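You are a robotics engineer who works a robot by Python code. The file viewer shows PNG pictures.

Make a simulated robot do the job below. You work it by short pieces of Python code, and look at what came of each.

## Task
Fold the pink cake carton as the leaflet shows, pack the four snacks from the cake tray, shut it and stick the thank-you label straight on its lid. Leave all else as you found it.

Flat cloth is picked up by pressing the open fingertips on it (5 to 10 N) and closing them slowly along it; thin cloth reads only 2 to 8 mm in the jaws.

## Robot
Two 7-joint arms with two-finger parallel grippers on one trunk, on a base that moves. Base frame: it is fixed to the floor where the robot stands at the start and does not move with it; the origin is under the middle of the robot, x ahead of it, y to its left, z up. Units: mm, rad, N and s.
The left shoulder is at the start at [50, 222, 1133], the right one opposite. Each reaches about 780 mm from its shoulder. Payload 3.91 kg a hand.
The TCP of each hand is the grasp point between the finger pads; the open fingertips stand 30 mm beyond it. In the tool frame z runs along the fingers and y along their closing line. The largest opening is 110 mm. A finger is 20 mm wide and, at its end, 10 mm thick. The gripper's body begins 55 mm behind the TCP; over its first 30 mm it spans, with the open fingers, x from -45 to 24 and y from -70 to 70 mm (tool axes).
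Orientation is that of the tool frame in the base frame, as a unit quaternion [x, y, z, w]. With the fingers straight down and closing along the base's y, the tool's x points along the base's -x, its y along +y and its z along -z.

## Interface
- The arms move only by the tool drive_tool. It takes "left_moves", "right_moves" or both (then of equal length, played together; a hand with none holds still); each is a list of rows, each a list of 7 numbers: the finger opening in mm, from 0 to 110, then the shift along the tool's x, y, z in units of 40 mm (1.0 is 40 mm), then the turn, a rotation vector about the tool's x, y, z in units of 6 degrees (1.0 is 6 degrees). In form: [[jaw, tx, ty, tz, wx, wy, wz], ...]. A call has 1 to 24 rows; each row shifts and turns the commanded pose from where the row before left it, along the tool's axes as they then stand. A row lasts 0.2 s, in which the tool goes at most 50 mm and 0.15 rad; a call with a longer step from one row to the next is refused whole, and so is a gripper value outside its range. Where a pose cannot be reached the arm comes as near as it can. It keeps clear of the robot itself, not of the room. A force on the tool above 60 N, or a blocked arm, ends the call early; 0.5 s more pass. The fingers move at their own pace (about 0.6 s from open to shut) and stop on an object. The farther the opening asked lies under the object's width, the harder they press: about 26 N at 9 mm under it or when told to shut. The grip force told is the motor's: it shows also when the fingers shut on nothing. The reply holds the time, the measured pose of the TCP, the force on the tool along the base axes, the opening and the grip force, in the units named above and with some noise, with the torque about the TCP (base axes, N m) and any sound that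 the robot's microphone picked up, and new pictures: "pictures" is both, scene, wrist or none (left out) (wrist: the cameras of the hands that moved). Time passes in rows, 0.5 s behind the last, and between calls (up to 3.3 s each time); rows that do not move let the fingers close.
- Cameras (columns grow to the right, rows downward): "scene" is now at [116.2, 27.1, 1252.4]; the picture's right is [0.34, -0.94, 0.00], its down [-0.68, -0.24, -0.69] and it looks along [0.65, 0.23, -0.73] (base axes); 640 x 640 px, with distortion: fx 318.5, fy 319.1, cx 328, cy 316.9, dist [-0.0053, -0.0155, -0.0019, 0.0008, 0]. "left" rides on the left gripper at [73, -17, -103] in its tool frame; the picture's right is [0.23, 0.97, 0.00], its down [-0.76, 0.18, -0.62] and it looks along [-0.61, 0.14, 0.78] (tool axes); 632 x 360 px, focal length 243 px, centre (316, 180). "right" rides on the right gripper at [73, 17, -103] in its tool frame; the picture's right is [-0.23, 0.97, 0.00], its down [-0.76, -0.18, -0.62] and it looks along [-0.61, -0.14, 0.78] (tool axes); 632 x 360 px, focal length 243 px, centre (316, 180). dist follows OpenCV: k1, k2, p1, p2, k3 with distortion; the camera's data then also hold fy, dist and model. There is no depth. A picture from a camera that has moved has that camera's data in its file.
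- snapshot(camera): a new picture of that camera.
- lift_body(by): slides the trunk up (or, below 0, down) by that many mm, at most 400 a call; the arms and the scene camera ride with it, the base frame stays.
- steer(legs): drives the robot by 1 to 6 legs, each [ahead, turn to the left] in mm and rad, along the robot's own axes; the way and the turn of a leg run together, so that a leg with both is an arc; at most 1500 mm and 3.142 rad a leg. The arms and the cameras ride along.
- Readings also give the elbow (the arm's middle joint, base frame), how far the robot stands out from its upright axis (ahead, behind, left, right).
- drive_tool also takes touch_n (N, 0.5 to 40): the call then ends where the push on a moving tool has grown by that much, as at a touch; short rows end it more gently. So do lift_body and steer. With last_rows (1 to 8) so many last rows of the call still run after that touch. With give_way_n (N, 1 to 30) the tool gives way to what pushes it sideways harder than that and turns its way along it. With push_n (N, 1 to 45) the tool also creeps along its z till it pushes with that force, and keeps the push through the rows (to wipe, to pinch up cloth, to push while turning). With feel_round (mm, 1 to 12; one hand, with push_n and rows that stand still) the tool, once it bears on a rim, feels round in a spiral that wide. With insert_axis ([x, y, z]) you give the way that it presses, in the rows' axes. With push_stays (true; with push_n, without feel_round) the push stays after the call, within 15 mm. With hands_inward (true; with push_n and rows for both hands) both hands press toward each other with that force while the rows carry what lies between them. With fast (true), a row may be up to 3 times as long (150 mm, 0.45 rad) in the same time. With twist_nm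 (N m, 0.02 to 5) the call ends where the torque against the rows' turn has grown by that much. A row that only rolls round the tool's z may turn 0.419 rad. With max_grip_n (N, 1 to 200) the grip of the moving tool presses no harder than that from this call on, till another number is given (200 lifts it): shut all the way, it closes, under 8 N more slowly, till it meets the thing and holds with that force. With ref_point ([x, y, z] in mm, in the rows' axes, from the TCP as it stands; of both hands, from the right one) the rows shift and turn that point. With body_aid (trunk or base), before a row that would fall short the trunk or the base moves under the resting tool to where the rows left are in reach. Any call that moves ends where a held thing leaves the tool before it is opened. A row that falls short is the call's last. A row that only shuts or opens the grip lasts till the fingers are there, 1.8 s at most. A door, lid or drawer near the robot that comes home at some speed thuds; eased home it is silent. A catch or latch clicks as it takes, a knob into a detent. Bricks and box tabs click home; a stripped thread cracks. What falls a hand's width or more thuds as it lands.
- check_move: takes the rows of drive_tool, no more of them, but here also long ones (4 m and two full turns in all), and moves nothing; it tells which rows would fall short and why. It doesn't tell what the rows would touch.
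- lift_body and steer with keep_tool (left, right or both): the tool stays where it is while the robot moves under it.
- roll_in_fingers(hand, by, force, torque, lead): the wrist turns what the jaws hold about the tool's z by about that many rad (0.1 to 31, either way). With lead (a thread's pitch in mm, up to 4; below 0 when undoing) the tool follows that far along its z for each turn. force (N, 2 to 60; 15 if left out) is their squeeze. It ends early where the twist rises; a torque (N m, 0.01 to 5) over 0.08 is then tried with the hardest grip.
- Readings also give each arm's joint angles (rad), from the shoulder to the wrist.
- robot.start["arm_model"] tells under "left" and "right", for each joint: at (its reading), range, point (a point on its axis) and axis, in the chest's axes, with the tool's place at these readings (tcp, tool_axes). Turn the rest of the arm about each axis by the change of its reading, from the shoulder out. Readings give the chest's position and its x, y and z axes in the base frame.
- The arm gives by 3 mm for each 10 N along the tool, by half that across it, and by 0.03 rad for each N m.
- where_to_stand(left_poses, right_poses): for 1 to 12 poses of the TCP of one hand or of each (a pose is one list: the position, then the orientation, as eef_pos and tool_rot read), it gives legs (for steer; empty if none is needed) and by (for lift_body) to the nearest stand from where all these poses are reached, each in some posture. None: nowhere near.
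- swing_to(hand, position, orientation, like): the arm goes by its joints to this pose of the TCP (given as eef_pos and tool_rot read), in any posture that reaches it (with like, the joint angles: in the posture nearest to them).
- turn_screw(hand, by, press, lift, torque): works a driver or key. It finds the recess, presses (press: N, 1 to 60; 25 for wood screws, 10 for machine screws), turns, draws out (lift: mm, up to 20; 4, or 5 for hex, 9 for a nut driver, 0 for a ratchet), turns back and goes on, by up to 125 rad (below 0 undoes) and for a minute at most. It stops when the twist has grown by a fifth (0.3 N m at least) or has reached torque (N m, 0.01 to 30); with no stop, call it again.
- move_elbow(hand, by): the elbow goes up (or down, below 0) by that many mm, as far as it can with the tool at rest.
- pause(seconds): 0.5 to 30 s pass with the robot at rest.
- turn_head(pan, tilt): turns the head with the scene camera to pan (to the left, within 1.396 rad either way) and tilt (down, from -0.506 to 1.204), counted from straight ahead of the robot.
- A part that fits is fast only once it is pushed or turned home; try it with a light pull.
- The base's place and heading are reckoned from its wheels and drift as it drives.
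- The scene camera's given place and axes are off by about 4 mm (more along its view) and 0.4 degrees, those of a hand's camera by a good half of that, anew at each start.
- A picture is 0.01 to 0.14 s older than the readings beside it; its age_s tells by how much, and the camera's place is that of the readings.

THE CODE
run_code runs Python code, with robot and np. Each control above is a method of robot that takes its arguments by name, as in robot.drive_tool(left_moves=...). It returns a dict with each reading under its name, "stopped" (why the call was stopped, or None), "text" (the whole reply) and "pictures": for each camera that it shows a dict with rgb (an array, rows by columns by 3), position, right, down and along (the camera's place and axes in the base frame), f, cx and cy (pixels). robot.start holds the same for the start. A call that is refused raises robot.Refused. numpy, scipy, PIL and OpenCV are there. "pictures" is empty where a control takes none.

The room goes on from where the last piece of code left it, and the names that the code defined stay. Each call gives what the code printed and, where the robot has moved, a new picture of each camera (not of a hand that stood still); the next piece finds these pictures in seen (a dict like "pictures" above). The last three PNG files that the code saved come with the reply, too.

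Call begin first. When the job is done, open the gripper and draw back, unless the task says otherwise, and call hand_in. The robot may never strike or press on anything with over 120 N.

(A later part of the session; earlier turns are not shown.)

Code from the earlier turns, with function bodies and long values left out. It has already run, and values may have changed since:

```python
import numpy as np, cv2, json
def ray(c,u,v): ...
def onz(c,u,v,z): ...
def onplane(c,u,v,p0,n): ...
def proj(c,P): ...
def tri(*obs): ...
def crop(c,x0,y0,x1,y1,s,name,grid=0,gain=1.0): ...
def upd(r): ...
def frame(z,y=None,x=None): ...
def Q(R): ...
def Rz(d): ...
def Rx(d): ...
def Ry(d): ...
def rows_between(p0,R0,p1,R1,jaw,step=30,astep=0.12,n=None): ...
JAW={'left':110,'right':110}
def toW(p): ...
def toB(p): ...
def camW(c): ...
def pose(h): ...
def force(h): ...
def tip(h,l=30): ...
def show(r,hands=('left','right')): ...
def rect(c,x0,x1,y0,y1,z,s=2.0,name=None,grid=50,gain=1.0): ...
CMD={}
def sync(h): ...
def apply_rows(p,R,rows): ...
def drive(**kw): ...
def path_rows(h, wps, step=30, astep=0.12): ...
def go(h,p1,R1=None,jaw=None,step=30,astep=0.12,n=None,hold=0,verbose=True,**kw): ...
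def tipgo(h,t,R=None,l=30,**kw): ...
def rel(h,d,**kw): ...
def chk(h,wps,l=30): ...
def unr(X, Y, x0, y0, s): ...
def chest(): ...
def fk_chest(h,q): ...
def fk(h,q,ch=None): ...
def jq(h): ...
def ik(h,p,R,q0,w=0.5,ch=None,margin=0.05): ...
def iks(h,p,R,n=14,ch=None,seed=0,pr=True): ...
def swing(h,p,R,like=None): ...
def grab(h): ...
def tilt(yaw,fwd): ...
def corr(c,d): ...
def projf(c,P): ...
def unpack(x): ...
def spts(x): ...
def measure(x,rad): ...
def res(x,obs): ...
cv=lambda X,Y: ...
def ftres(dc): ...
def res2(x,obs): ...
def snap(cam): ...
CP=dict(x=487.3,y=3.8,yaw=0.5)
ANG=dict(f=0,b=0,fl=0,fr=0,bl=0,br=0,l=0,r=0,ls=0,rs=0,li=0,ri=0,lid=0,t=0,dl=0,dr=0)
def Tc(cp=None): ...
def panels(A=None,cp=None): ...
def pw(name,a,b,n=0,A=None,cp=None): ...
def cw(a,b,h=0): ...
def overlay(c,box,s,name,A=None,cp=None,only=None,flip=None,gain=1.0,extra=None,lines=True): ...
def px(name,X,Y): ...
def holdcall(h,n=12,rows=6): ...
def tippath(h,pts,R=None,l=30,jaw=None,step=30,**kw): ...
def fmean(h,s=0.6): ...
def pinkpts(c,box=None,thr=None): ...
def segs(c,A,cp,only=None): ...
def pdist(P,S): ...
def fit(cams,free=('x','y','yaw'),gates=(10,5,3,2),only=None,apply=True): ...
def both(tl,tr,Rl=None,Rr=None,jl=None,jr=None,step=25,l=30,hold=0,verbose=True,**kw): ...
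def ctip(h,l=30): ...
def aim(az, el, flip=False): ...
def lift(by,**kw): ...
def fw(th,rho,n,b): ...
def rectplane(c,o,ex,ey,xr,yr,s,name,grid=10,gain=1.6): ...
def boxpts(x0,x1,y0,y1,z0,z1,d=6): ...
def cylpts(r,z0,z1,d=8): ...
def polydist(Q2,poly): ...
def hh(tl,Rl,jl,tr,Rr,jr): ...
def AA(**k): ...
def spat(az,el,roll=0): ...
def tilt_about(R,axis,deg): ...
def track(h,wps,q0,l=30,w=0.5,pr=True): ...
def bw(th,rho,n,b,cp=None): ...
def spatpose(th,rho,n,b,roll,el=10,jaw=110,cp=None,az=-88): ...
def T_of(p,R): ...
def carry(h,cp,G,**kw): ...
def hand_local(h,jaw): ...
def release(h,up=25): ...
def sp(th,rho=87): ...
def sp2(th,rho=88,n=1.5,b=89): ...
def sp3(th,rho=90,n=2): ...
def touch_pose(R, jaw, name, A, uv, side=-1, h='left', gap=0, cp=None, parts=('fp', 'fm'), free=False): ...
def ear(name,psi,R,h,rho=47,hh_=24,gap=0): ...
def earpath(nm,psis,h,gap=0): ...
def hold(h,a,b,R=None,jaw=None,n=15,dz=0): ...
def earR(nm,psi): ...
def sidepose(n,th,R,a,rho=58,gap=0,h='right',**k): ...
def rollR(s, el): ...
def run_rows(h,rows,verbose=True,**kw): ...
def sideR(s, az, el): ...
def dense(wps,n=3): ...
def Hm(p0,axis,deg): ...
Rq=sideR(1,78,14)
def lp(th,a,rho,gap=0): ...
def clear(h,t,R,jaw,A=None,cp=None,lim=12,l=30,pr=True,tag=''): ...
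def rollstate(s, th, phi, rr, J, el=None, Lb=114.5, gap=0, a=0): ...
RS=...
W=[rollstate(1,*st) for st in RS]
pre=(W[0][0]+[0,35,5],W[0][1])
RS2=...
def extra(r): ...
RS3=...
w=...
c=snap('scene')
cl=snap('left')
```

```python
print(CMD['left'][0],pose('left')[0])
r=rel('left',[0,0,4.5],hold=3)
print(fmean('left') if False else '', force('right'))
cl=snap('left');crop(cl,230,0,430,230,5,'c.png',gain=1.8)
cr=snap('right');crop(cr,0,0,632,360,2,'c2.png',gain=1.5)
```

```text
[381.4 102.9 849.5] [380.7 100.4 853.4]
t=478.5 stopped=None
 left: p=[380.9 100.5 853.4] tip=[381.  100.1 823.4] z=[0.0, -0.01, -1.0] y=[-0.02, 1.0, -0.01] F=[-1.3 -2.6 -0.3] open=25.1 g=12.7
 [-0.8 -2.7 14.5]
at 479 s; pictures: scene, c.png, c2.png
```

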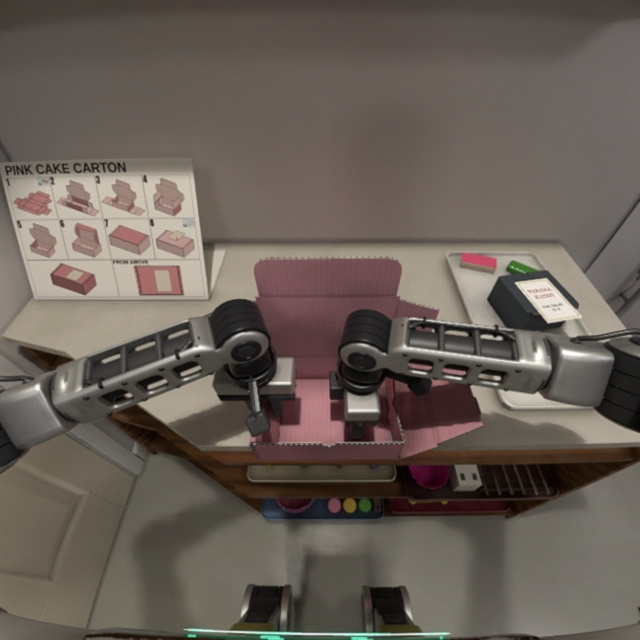

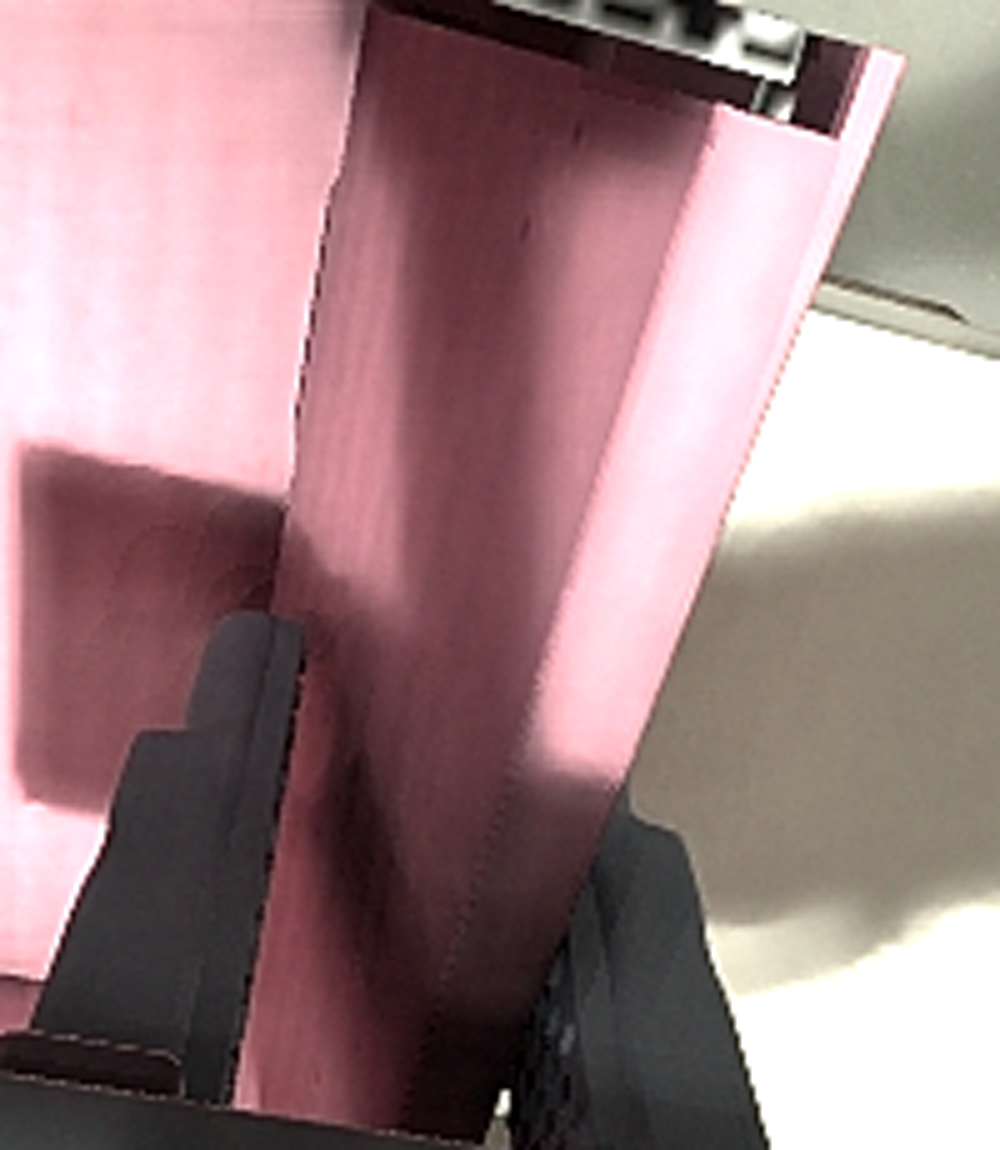

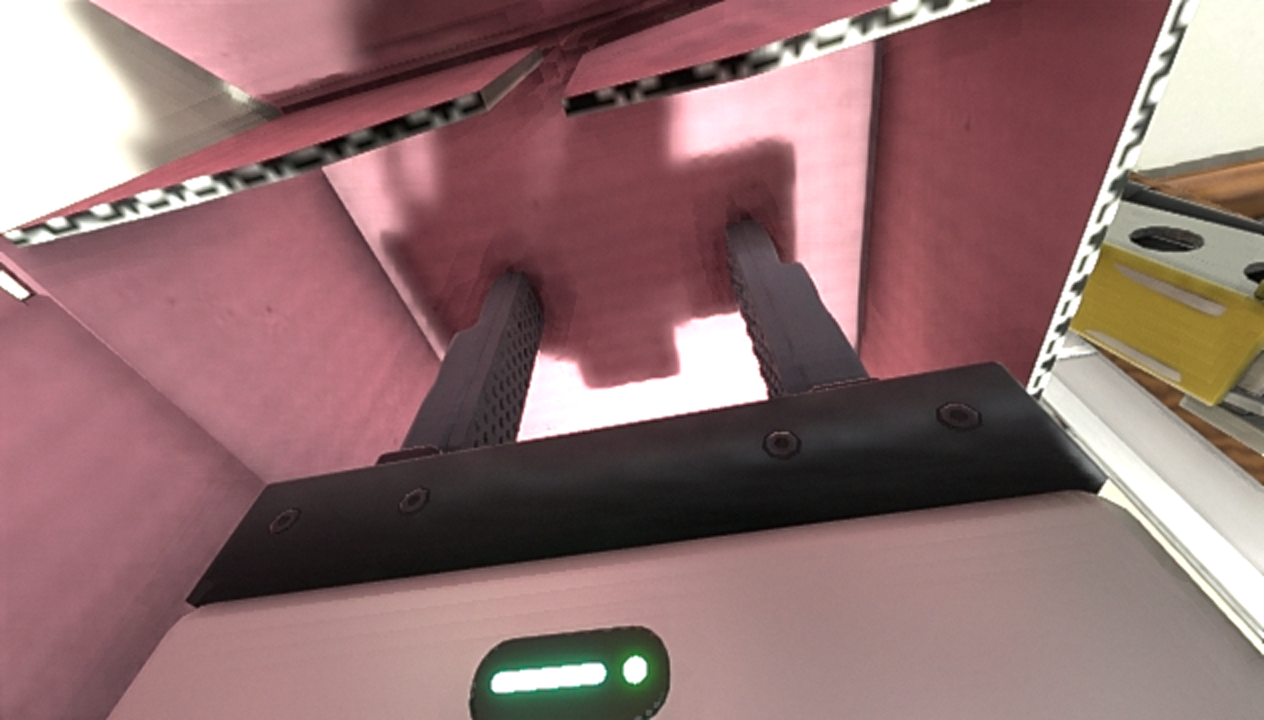

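```python
r=rel('left',[0,0,1.5],jaw=17,hold=3);print(extra(r))
if r['left_opening']>20:
    r=rel('left',[0,0,1.0],jaw=13,hold=3)
cl=snap('left');crop(cl,230,0,430,230,4,'c.png',gain=1.5)
```

```text
t=479.4 stopped=None
 left: p=[380.3 103.2 854.2] tip=[380.4 102.8 824.2] z=[0.0, -0.01, -1.0] y=[-0.02, 1.0, -0.01] F=[-1.4 -1.7 -2.7] open=23.2 g=16.8
[]
t=480.4 stopped=None
 left: p=[380.5 103.  855.1] tip=[380.6 102.5 825.1] z=[0.0, -0.01, -1.0] y=[-0.02, 1.0, -0.01] F=[ 0.6  0.5 -2.3] open=21.5 g=20.9
at 480 s; pictures: scene, left, c.png
```

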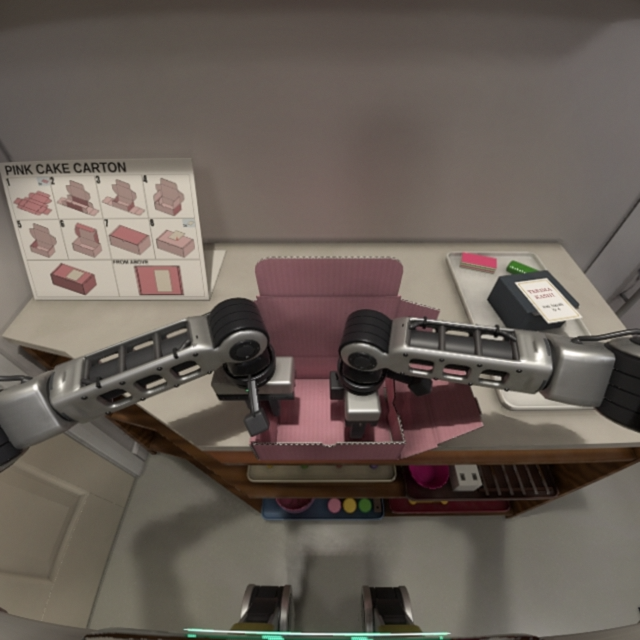

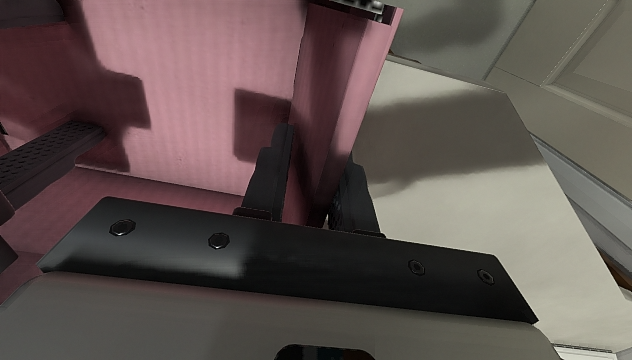

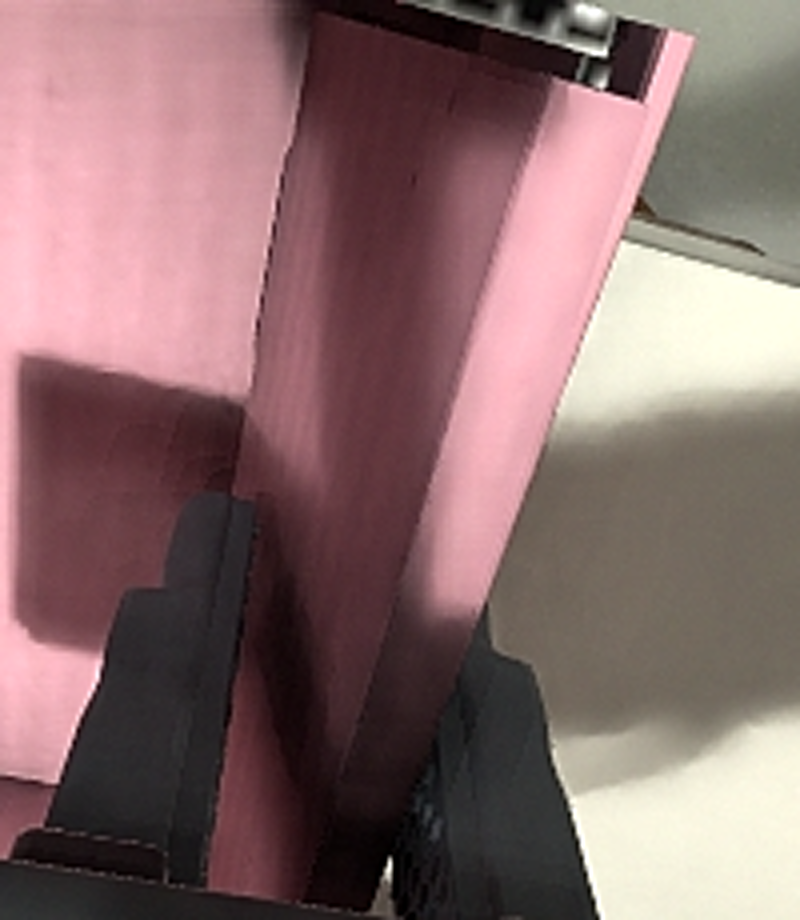

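```python
r=rel('left',[0,1.5,-0.5],jaw=0,hold=5);print(extra(r)); print(r['left_torque'] if 'left_torque' in r else r.keys())
cl=snap('left');crop(cl,230,0,430,230,4,'c.png',gain=1.5)
c=snap('scene');overlay(c,(170,240,450,480),4,'o.png')
```

```text
t=481.7 stopped=None
 left: p=[380.6 105.6 854.9] tip=[380.7 105.  824.9] z=[0.0, -0.02, -1.0] y=[-0.02, 1.0, -0.02] F=[ 0.2 -0.  -2.4] open=17.6 g=24.1
[]
dict_keys(['stopped', 'text', 'time', 'left_eef_pos', 'left_tool_rot', 'left_force', 'left_mean force', 'left_ft_torque', 'left_opening', 'left_grip_force', 'left_joint angles', 'left_elbow', 'right_eef_pos', 'right_tool_rot', 'right_force', 'right_mean force', 'right_still pressing with', 'right_ft_torque', 'right_opening', 'right_grip_force', 'right_joint angles', 'right_elbow', "left joints allow a turn about the tool's z of", 'trunk travel left (down, up)', 'robot x, y, heading', 'stands out', 'chest position', 'chest axes', 'head pan, tilt', 'pictures'])
at 482 s; pictures: scene, left, c.png, o.png
```

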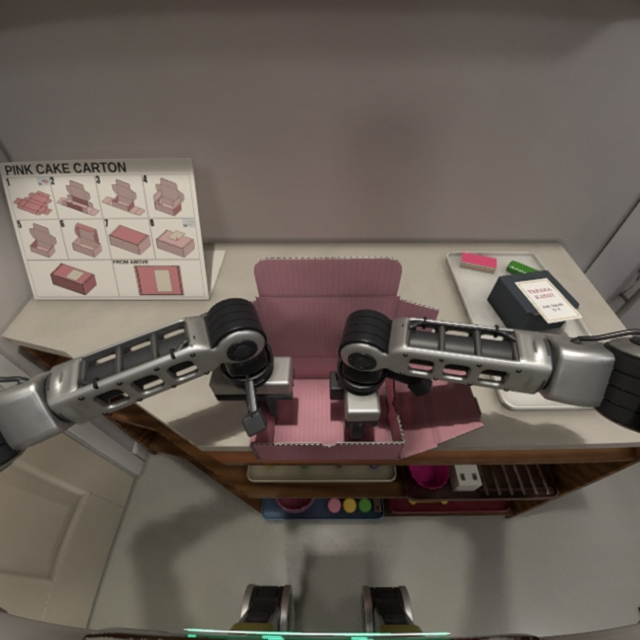

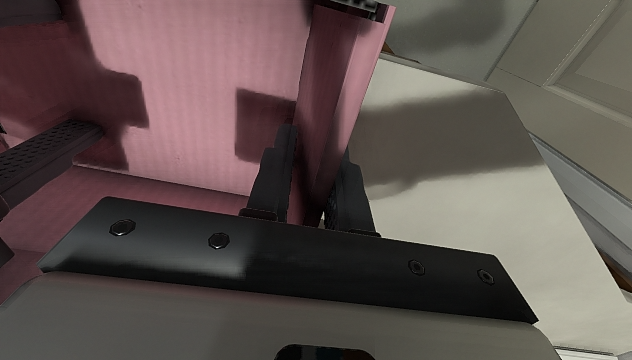

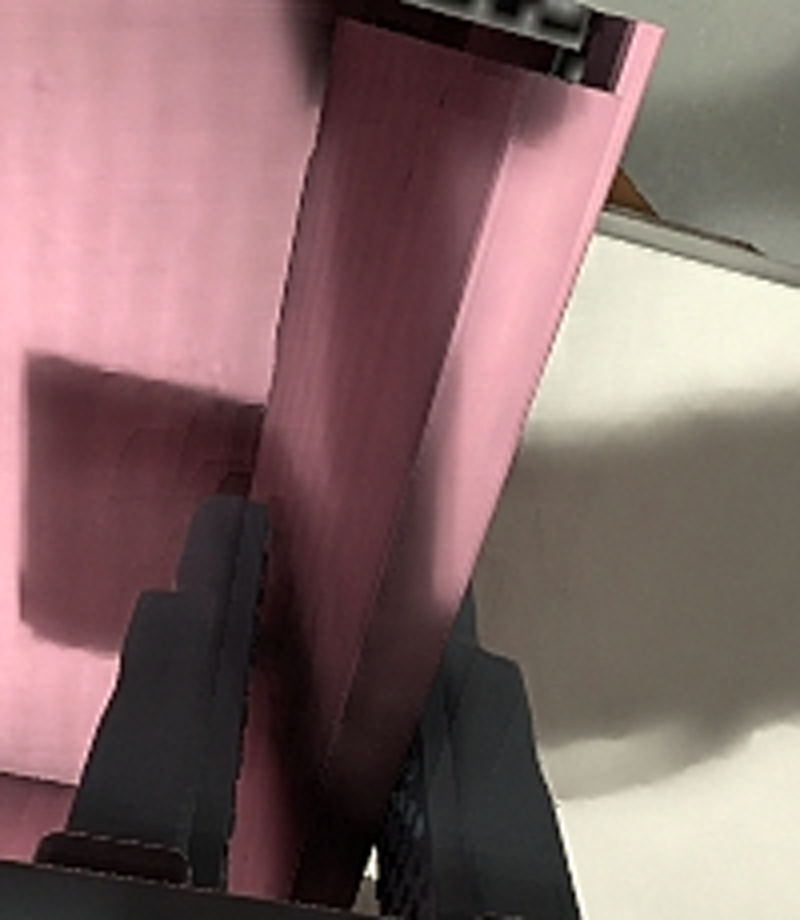

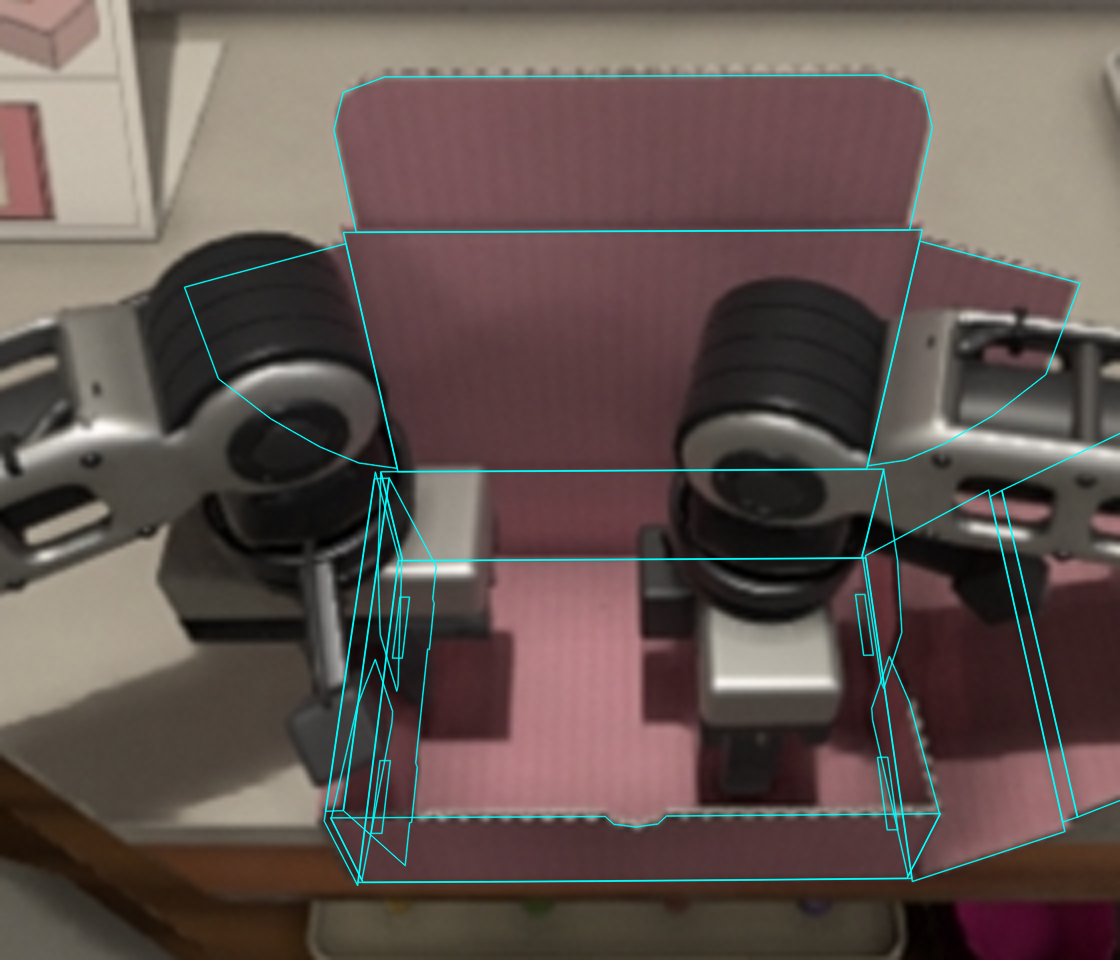

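```python
for i in range(2):
    r=upd(robot.pause(seconds=1.5));print(r['left_opening'],r['left_grip_force'],r['left_mean force'],r['left_ft_torque'],r['right_mean force'],r['right_ft_torque'],extra(r))
cl=snap('left');overlay(cl,(230,0,430,230),5,'o2.png',A=AA(l=89,ls=88,li=88),gain=1.5,only=['l','ls','li','f','slotla','slotlb','base'])
```

```text
17.5 23.8 [0.47, 0.28, -1.72] [-0.49, -0.03, 0.0] [-0.12, -0.57, 14.48] [-0.09, 0.23, 0.01] []
17.2 22.2 [0.51, 0.86, -1.37] [-0.43, -0.01, 0.03] [0.09, -0.71, 14.89] [-0.1, 0.18, -0.02] []
at 485 s; pictures: scene, o2.png
```

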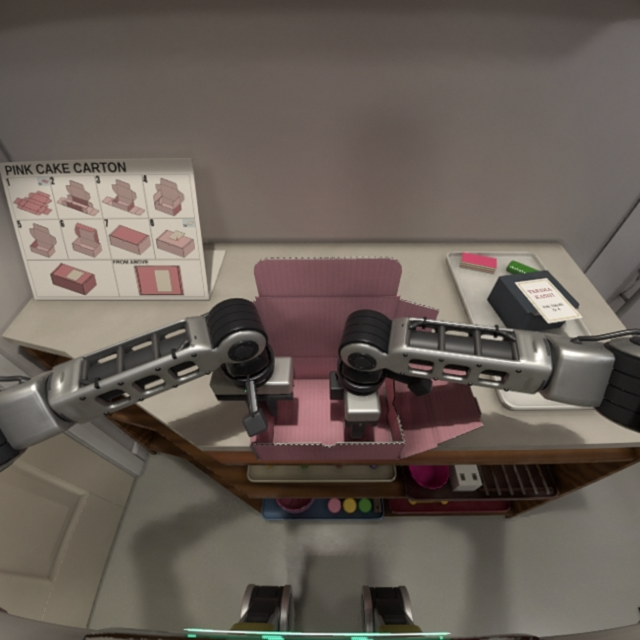

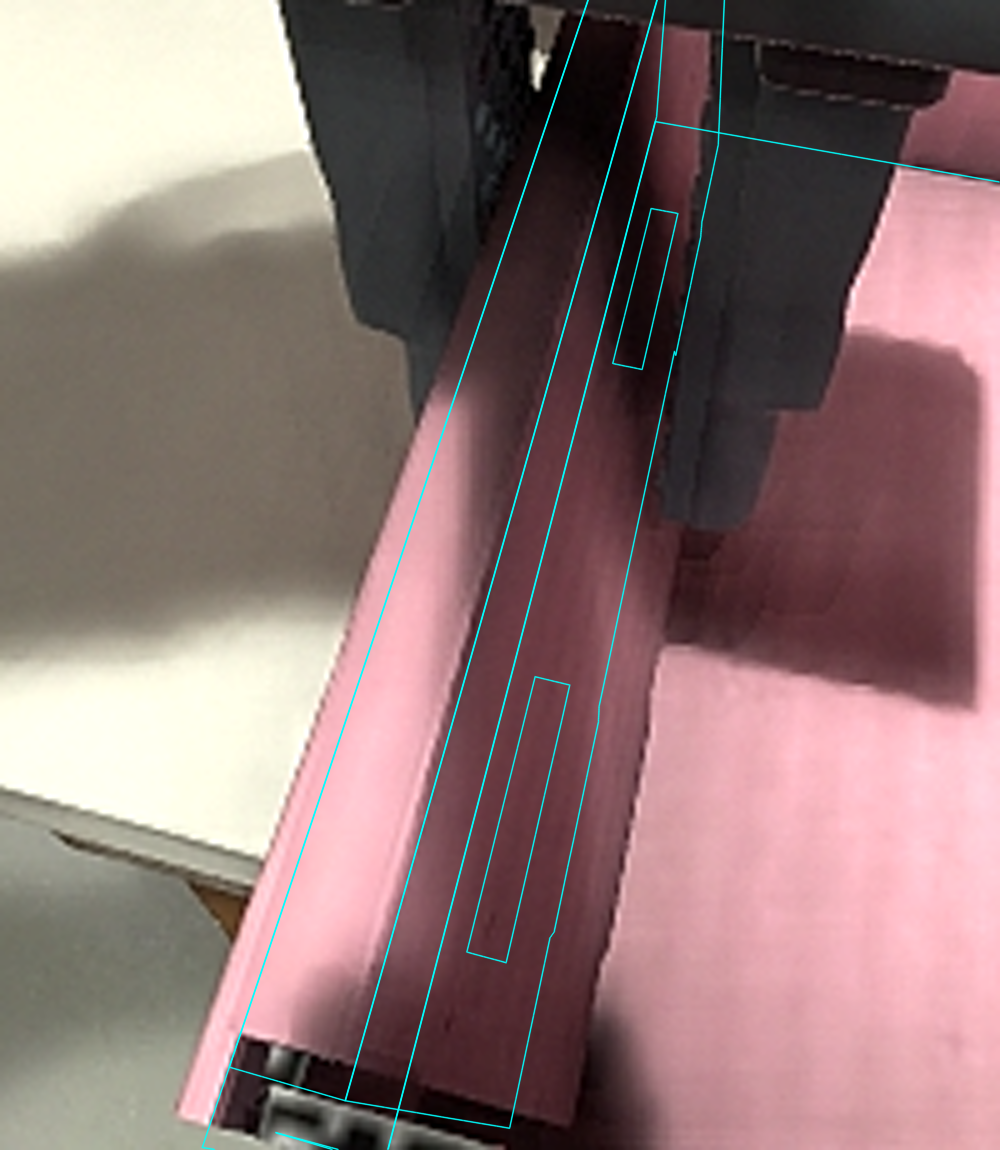

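```python
sync('left')
R=Rz(CP['yaw'])@rollR(1,90)
r=tipgo('left',cw(0,101.5,25),R,jaw=31,hold=2)
cl=snap('left');overlay(cl,(230,0,430,230),3,'o1.png',A=AA(l=89,ls=88,li=88),gain=1.5,only=['l','ls','li','f','slotla','slotlb','base'])
r=tipgo('left',cw(0,101,8),R,step=4,hold=1)
print(r['left_ft_torque'])
```

```text
t=486.2 stopped=None
 left: p=[381.3  99.5 856.3] tip=[381.3  99.9 826.3] z=[0.0, 0.01, -1.0] y=[-0.01, 1.0, 0.01] F=[-1.   0.7  0.7] open=31.4 g=0.5
t=487.6 stopped=None
 left: p=[382.4  98.3 838.1] tip=[382.5  98.7 808.1] z=[0.0, 0.01, -1.0] y=[-0.01, 1.0, 0.01] F=[0.7 0.8 0.4] open=31.4 g=0.3
[-0.06, 0.02, 0.01]
at 488 s; pictures: scene, left, o1.png
```

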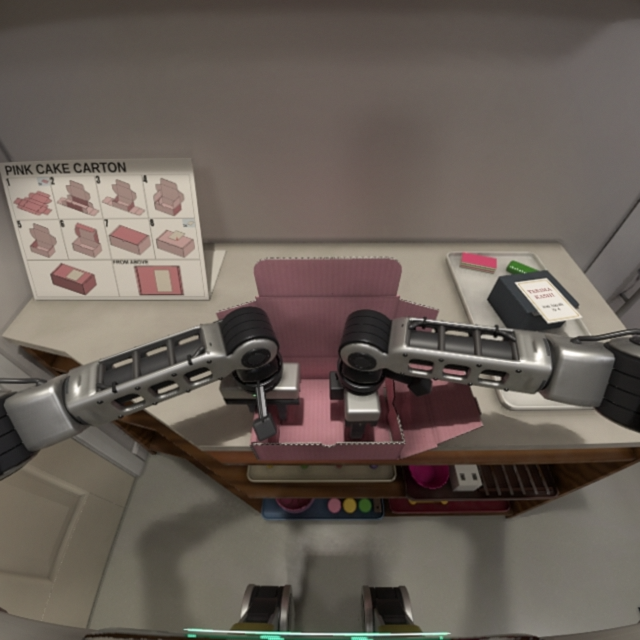

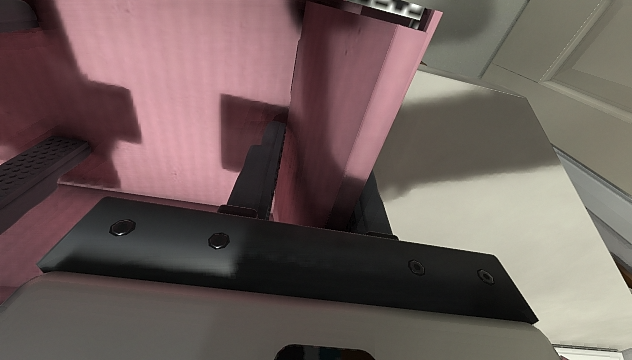

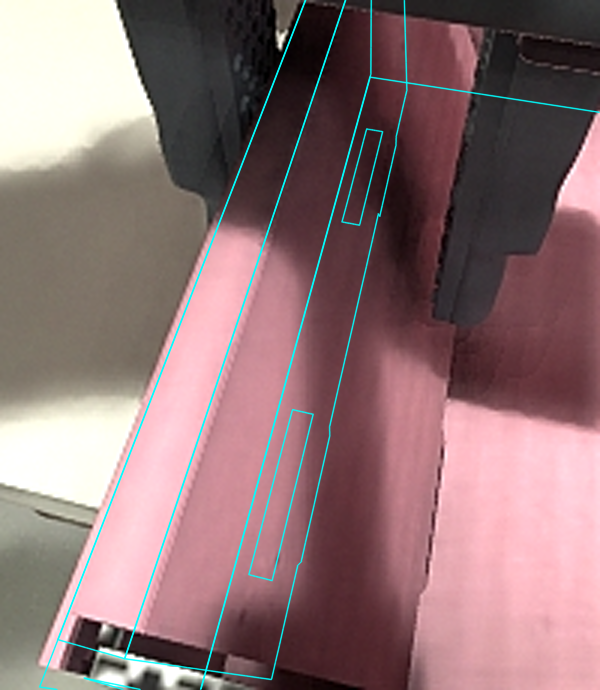

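```python
for J,bb,hh_ in [(25,101.5,8),(19,103,8.5),(13,104.5,9),(0,106.5,9)]:
    r=tipgo('left',cw(0,bb,hh_),R,jaw=J,hold=3,verbose=False)
    print(J,tip('left'),force('left').round(1),r['left_ft_torque'],r['left_opening'],r['left_grip_force'],extra(r))
cl=snap('left');overlay(cl,(230,0,480,230),4,'o1.png',A=AA(l=90,ls=90,li=90),gain=1.5,only=['l','ls','li','f','slotla','slotlb','base'])
```

```text
25 [382.7 100.  809.3] [1.2 2.  0.5] [-0.06, 0.03, 0.05] 26.0 3.8 []
19 [382.1 102.6 807.7] [ 1.1  2.9 -0.3] [-0.16, 0.0, 0.01] 22.5 8.8 []
13 [381.5 104.8 809.3] [1.  3.8 0.9] [-0.33, -0.02, -0.01] 18.4 15.3 []
0 [381.8 108.9 809.2] [0.6 7.4 3.3] [-0.06, 0.04, 0.22] 9.0 25.4 []
at 492 s; pictures: scene, left, o1.png
```

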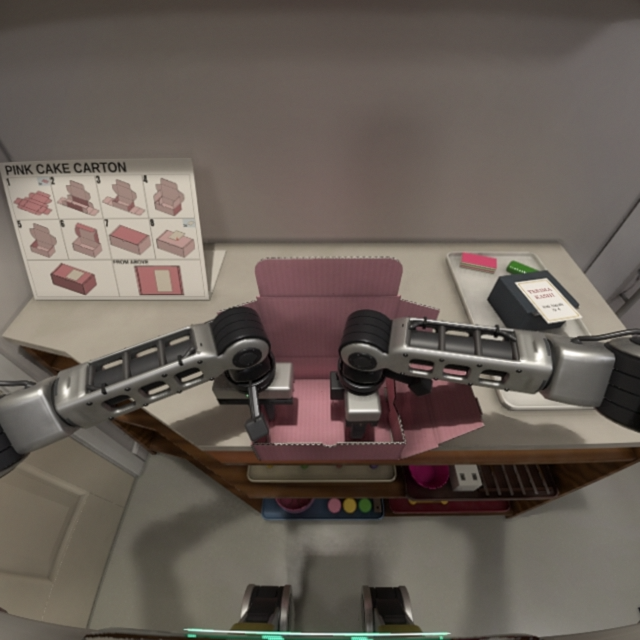

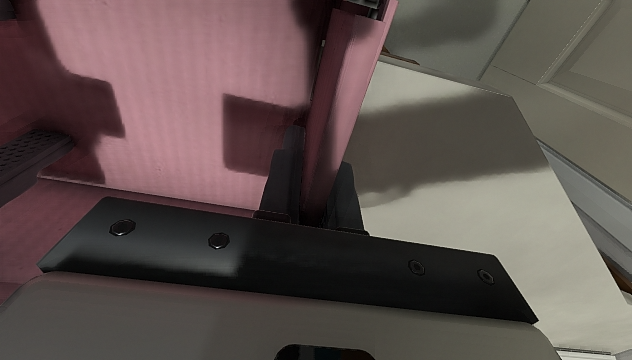

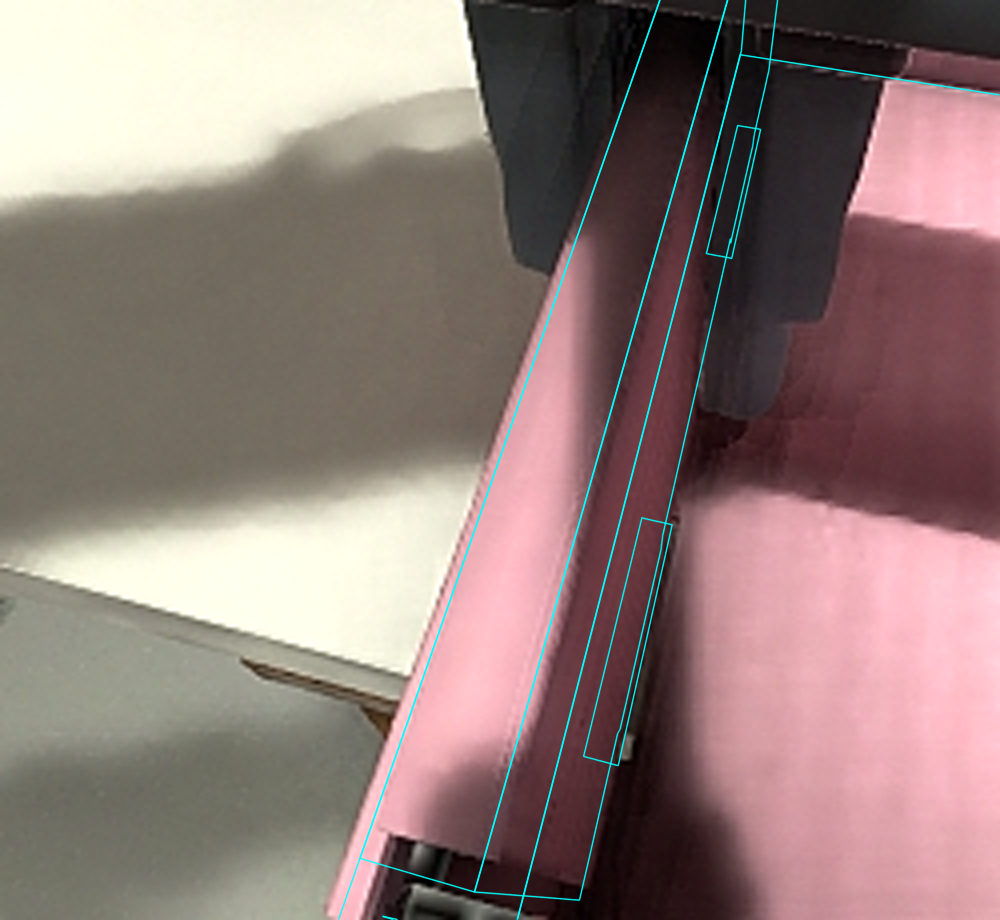

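```python
print(r['text'])
sync('left')
r=tipgo('left',cw(0,108,9.5),R,jaw=30,hold=2);print(extra(r))
r=tipgo('left',cw(0,108,60),R,step=12)
cl=snap('left');overlay(cl,(180,0,480,230),4,'o1.png',A=AA(l=90,ls=90,li=90),gain=1.5,only=['l','ls','li','f','slotla','slotlb','base'],lines=False)
```

```text
time: 491.6
left_eef_pos: [343.0, 470.5, 839.2]
left_tool_rot: [-0.052, 0.999, 0.003, 0.002]
left_force: [0.0, 7.4, 3.3]
left_mean force: [0.45, 5.93, 2.35]
left_ft_torque: [-0.06, 0.04, 0.22]
left_opening: 9.0
left_grip_force: 25.4
left_joint angles: [0.714, 0.55, -1.192, 1.864, 0.855, -1.642, 1.164]
left_elbow: [189.9, 713.6, 1021.8]
right_eef_pos: [358.1, 314.1, 832.5]
right_tool_rot: [0.743, -0.669, 0.001, 0.0]
right_force: [0.0, -2.7, 14.7]
right_mean force: [0.37, -2.77, 14.72]
right_still pressing with: 15
right_ft_torque: [-0.11, 0.15, 0.04]
right_opening: 60.6
right_grip_force: 0.5
right_joint angles: [0.965, 0.415, -1.511, 1.745, 0.993, -1.482, -0.25]
right_elbow: [300.8, 32.1, 1057.4]
left joints allow a turn about the tool's z of: [4.538, -2.618]
trunk travel left (down, up): [-458.0, 25.0]
robot x, y, heading: [-6.9, 334.2, 0.087]
stands out: [419.0, 293.0, 429.0, 379.0]
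chest position: [-6.3, 331.6, 1218.1]
chest axes: [[0.9963, 0.086, 0.001], [-0.086, 0.9963, -0.0005], [-0.001, 0.0004, 1.0]]
head pan, tilt: [0.002, 0.85]
t=492.3 stopped=None
 left: p=[381.7 102.2 839.7] tip=[381.5 102.1 809.7] z=[-0.01, -0.0, -1.0] y=[-0.01, 1.0, -0.0] F=[0.2 0.4 0.4] open=30.0 g=0.0
  >> heard: click, click
['heard: click, click']
t=493.8 stopped=None
 left: p=[381.6 103.6 889.4] tip=[381.4 103.5 859.4] z=[-0.01, -0.0, -1.0] y=[-0.01, 1.0, -0.0] F=[ 0.5 -0.7 -0.6] open=30.0 g=0.1
at 494 s; pictures: scene, left, o1.png
```

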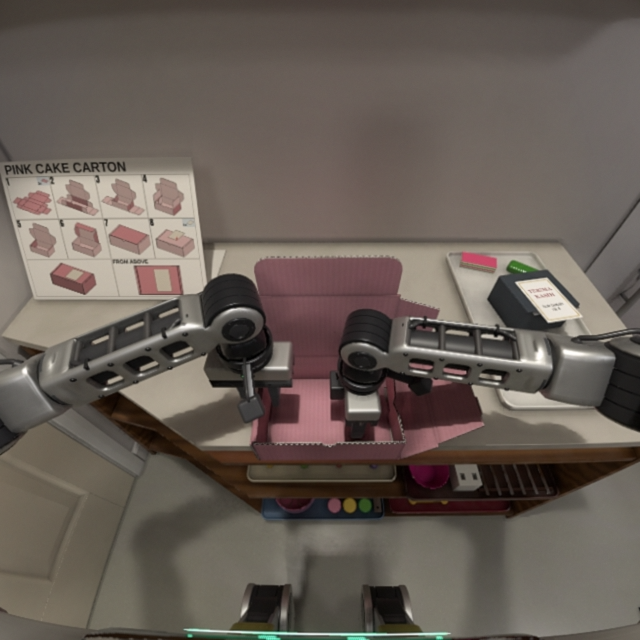

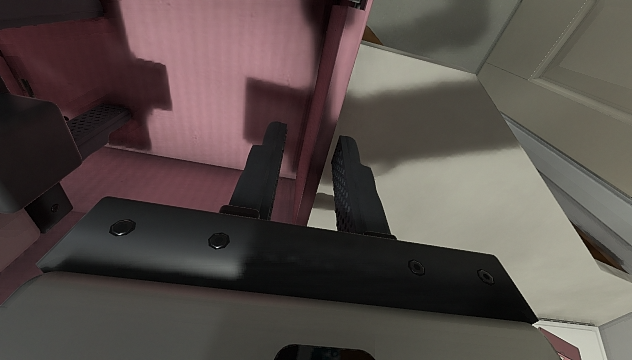

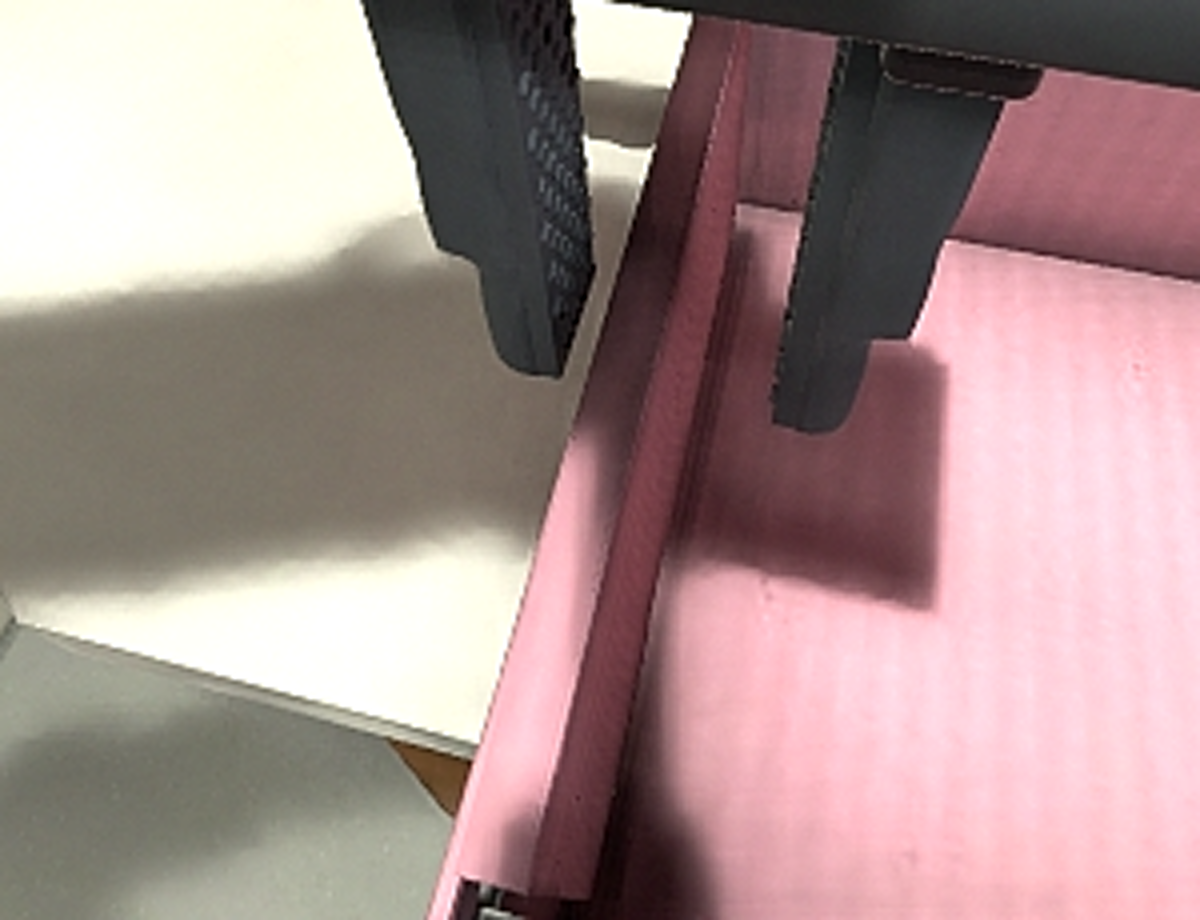

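```python
ANG.update(l=90,ls=90,li=90)
tipgo('left',cw(0,112,110),R,step=25,verbose=False)
release('right',up=110)
c=snap('scene');fit([c],free=('x','y','yaw','r','f','b'))
print(jq('left'),jq('right'))
RR=CMD['right'][1]
W=[rollstate(-1,*st) for st in RS]
pre=(W[0][0]+[0,-35,5],W[0][1])
for t,Rx_,J in [(np.array([383,-120,990.]),RR,30),(np.array([383,-230,990.]),rollR(-1,70),30),(np.array([383,-270,900.]),rollR(-1,35),30),(pre[0],pre[1],50)]+[(w[0],w[1],w[2]) for w in W[:2]]:
    clear('right',t,Rx_,J)
chk('right',[(np.array([383,-60,990.]),RR),(np.array([383,-120,990.]),RR),(np.array([383,-230,990.]),rollR(-1,70)),(np.array([383,-270,900.]),rollR(-1,35)),pre,(W[5][0],W[5][1]),(W[13][0],W[13][1])])
overlay(c,(170,240,500,480),3,'o.png')
```

```text
{'x': 383.2, 'y': -1.7, 'yaw': 0.8, 'r': 50.2, 'f': 89.9, 'b': 88.2} n [757] of [2130] med 0.61
[ 1.   0.6 -1.2  2.   1.1 -1.8  1.3] [ 1.1  0.4 -1.4  1.9  1.2 -1.7 -0.2]
 
 
 
 fm-tray:12 body-tray:19
 body-tray:14
 fp-ri:-4
every row is in reach
at 497 s; pictures: scene, right, left, o.png
```

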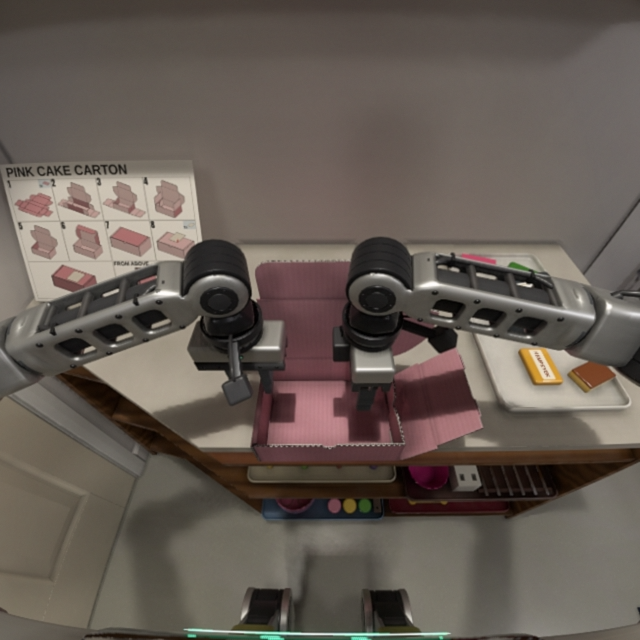

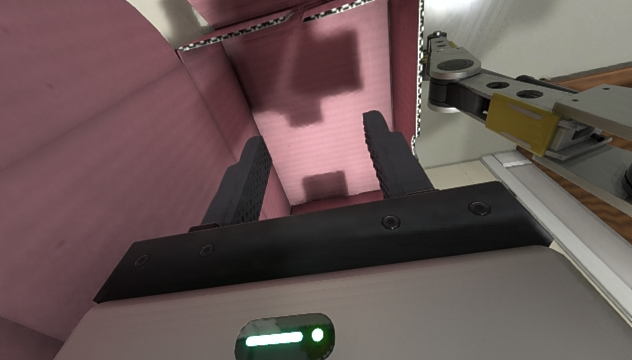

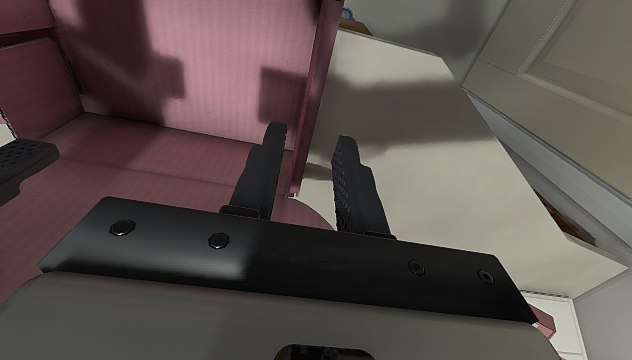

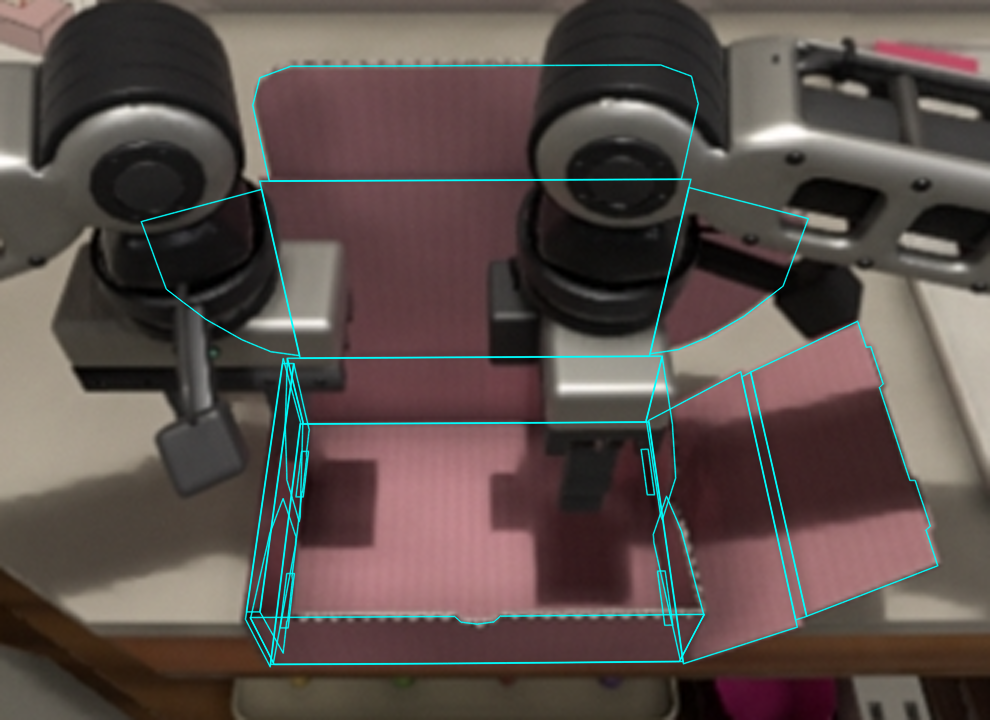

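```python
RSr=[(50,50,42,16,25,114.5,20),(50,50,42,16,25),(62,62,44,16,25),(72,72,45,16,25),(72,72,44,72,25),(80,80,46,72,25),(90,92,48,72,25),(90,110,47,72,25),(90,130,44,72),(90,145,45,72),(90,160,48,72)]
W=[rollstate(-1,*st) for st in RSr]
pre=(W[0][0]+[0,-28,6],W[0][1])
P=[(np.array([383,-60,985.]),RR,16),(np.array([383,-130,985.]),RR,16),(np.array([383,-240,975.]),rollR(-1,65),16),(np.array([383,-262,905.]),rollR(-1,32),16),(pre[0],pre[1],16),(W[0][0],W[0][1],16)]
for p in P: clear('right',*p,lim=20)
for w in W[1:6]: clear('right',w[0],w[1],w[2],A=AA(**w[3]),lim=15)
tippath('right',P,step=25)
RL=Rz(CP['yaw'])@aim(-90,90)
tipgo('left',cw(0,90,115),Rz(45)@CMD['left'][1] if False else CMD['left'][1],verbose=False)
print(np.round(RL,2)); 
chk('left',[(cw(0,48,115),RL),(cw(0,48,5),RL)])
clear('left',cw(0,48,115),RL,60);clear('left',cw(0,48,5),RL,60)
for k in (0.25,0.5,0.75): clear('left',cw(0,90-42*k,115),Rz(-90*k)@CMD['left'][1],30)
```

```text
body-tray:29
 fp-ri:0
 fp-ri:0
 fp-ri:0
 fp-ri:0
 fp-ri:0
t=503.4 stopped=None
 right: p=[ 389.1 -242.7  877.9] tip=[ 388.8 -215.5  865.3] z=[-0.01, 0.91, -0.42] y=[-0.0, 0.42, 0.91] F=[ 0.5 -0.8 -0.4] open=16.1 g=0.1
[[-0.  1.  0.]
 [ 1.  0.  0.]
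 [ 0.  0. -1.]]
every row is in reach
 
 fp-table:5 fp-base:3 fm-table:5 fm-base:3
at 504 s; pictures: scene, right, left
```

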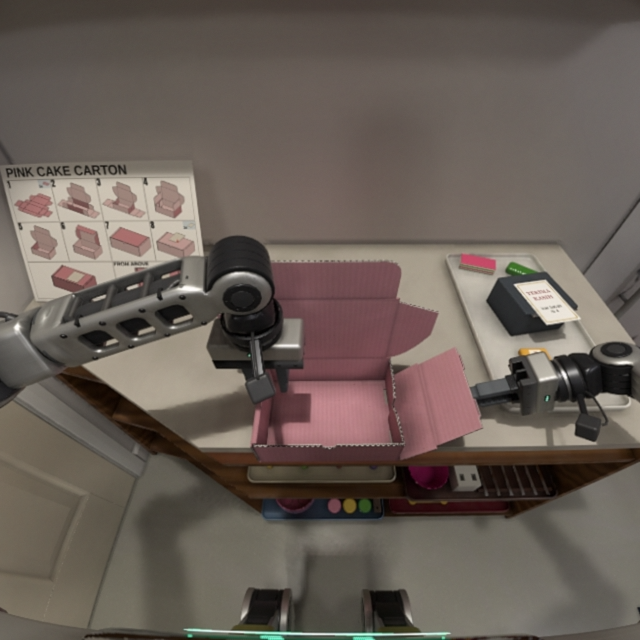

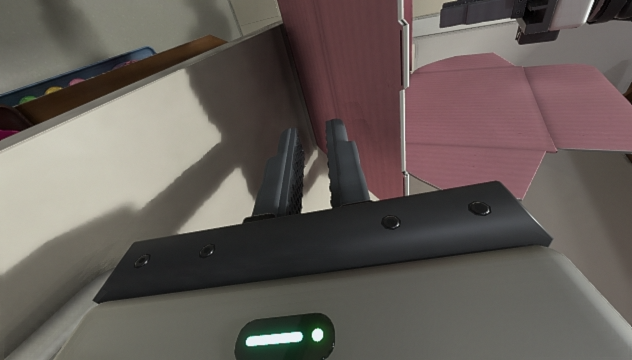

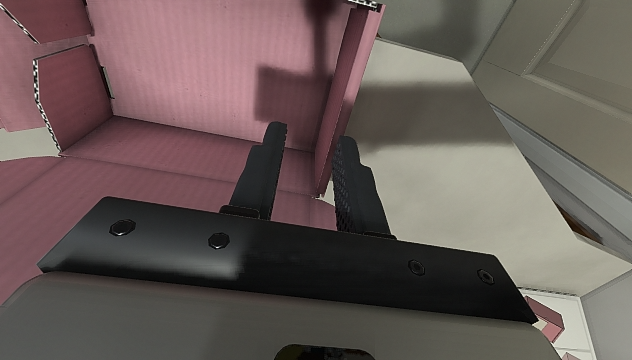

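```python
tipgo('left',cw(0,48,115),RL,jaw=60,verbose=False)
hold('left',0,48,R=RL,jaw=60,n=16)
RSr=[(50,50,42,16,25),(58,58,42,16,25),(64,64,40,30,25),(68,68,40,44,25),(72,72,41,58,25),(76,76,43,72,25),(83,83,46,72,25),(90,92,48,72,25)]
W=[rollstate(-1,*st) for st in RSr]
tippath('right',[(w[0],w[1],w[2]) for w in W],step=6)
def rollrun(s,RS,lim=8):
    h='left' if s>0 else 'right'
    for st in RS:
        w=rollstate(s,*st); J=w[2]
        if 0<abs(J-JAW[h])<3.05: J=JAW[h]-3.1 if abs(J-JAW[h])>1.5 else JAW[h]
        r=tippath(h,[(w[0],w[1],J)],step=5,verbose=False)
        F=force(h);print(st[1],round(J,1),tip(h),F.round(1),r[h+'_opening'],r[h+'_grip_force'],r['stopped'],extra(r))
        if np.linalg.norm(F)>lim: break
    ANG.update(w[3]);print(w[3])
rollrun(-1,[(90,110,47,72,25),(90,130,44,72),(90,145,45,72),(90,160,48,72)])
c=snap('scene');overlay(c,(240,260,490,480),4,'o.png')
```

```text
t=511.0 stopped=None
 left: p=[382.6  45.6 832.2] tip=[382.6  45.8 802.2] z=[0.0, 0.01, -1.0] y=[1.0, 0.01, 0.0] F=[-1.6  2.5 14. ] open=60.0 g=0.9
t=515.1 stopped=None
 right: p=[ 386.  -158.9  902.2] tip=[ 385.7 -131.8  889.5] z=[-0.01, 0.91, -0.42] y=[-0.01, 0.42, 0.91] F=[ 1.2 -0.6 -0.5] open=71.8 g=0.1
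110 72.0 [ 385.2 -117.3  885.2] [ 0.5 -0.5  1.9] 72.4 1.0 None []
130 72.0 [ 382.5 -102.   883.4] [ 0.5 -2.7  0.7] 71.8 0.1 None []
145 72.0 [384.5 -95.7 879. ] [ 0.  -2.3  1.9] 71.9 0.1 None []
160 72.0 [383.8 -90.7 872.3] [ 0.2 -1.8  1.2] 72.1 0.0 None []
{'r': 90, 'rs': 35.0, 'ri': 35.0}
at 519 s; pictures: scene, right, left, o.png
```

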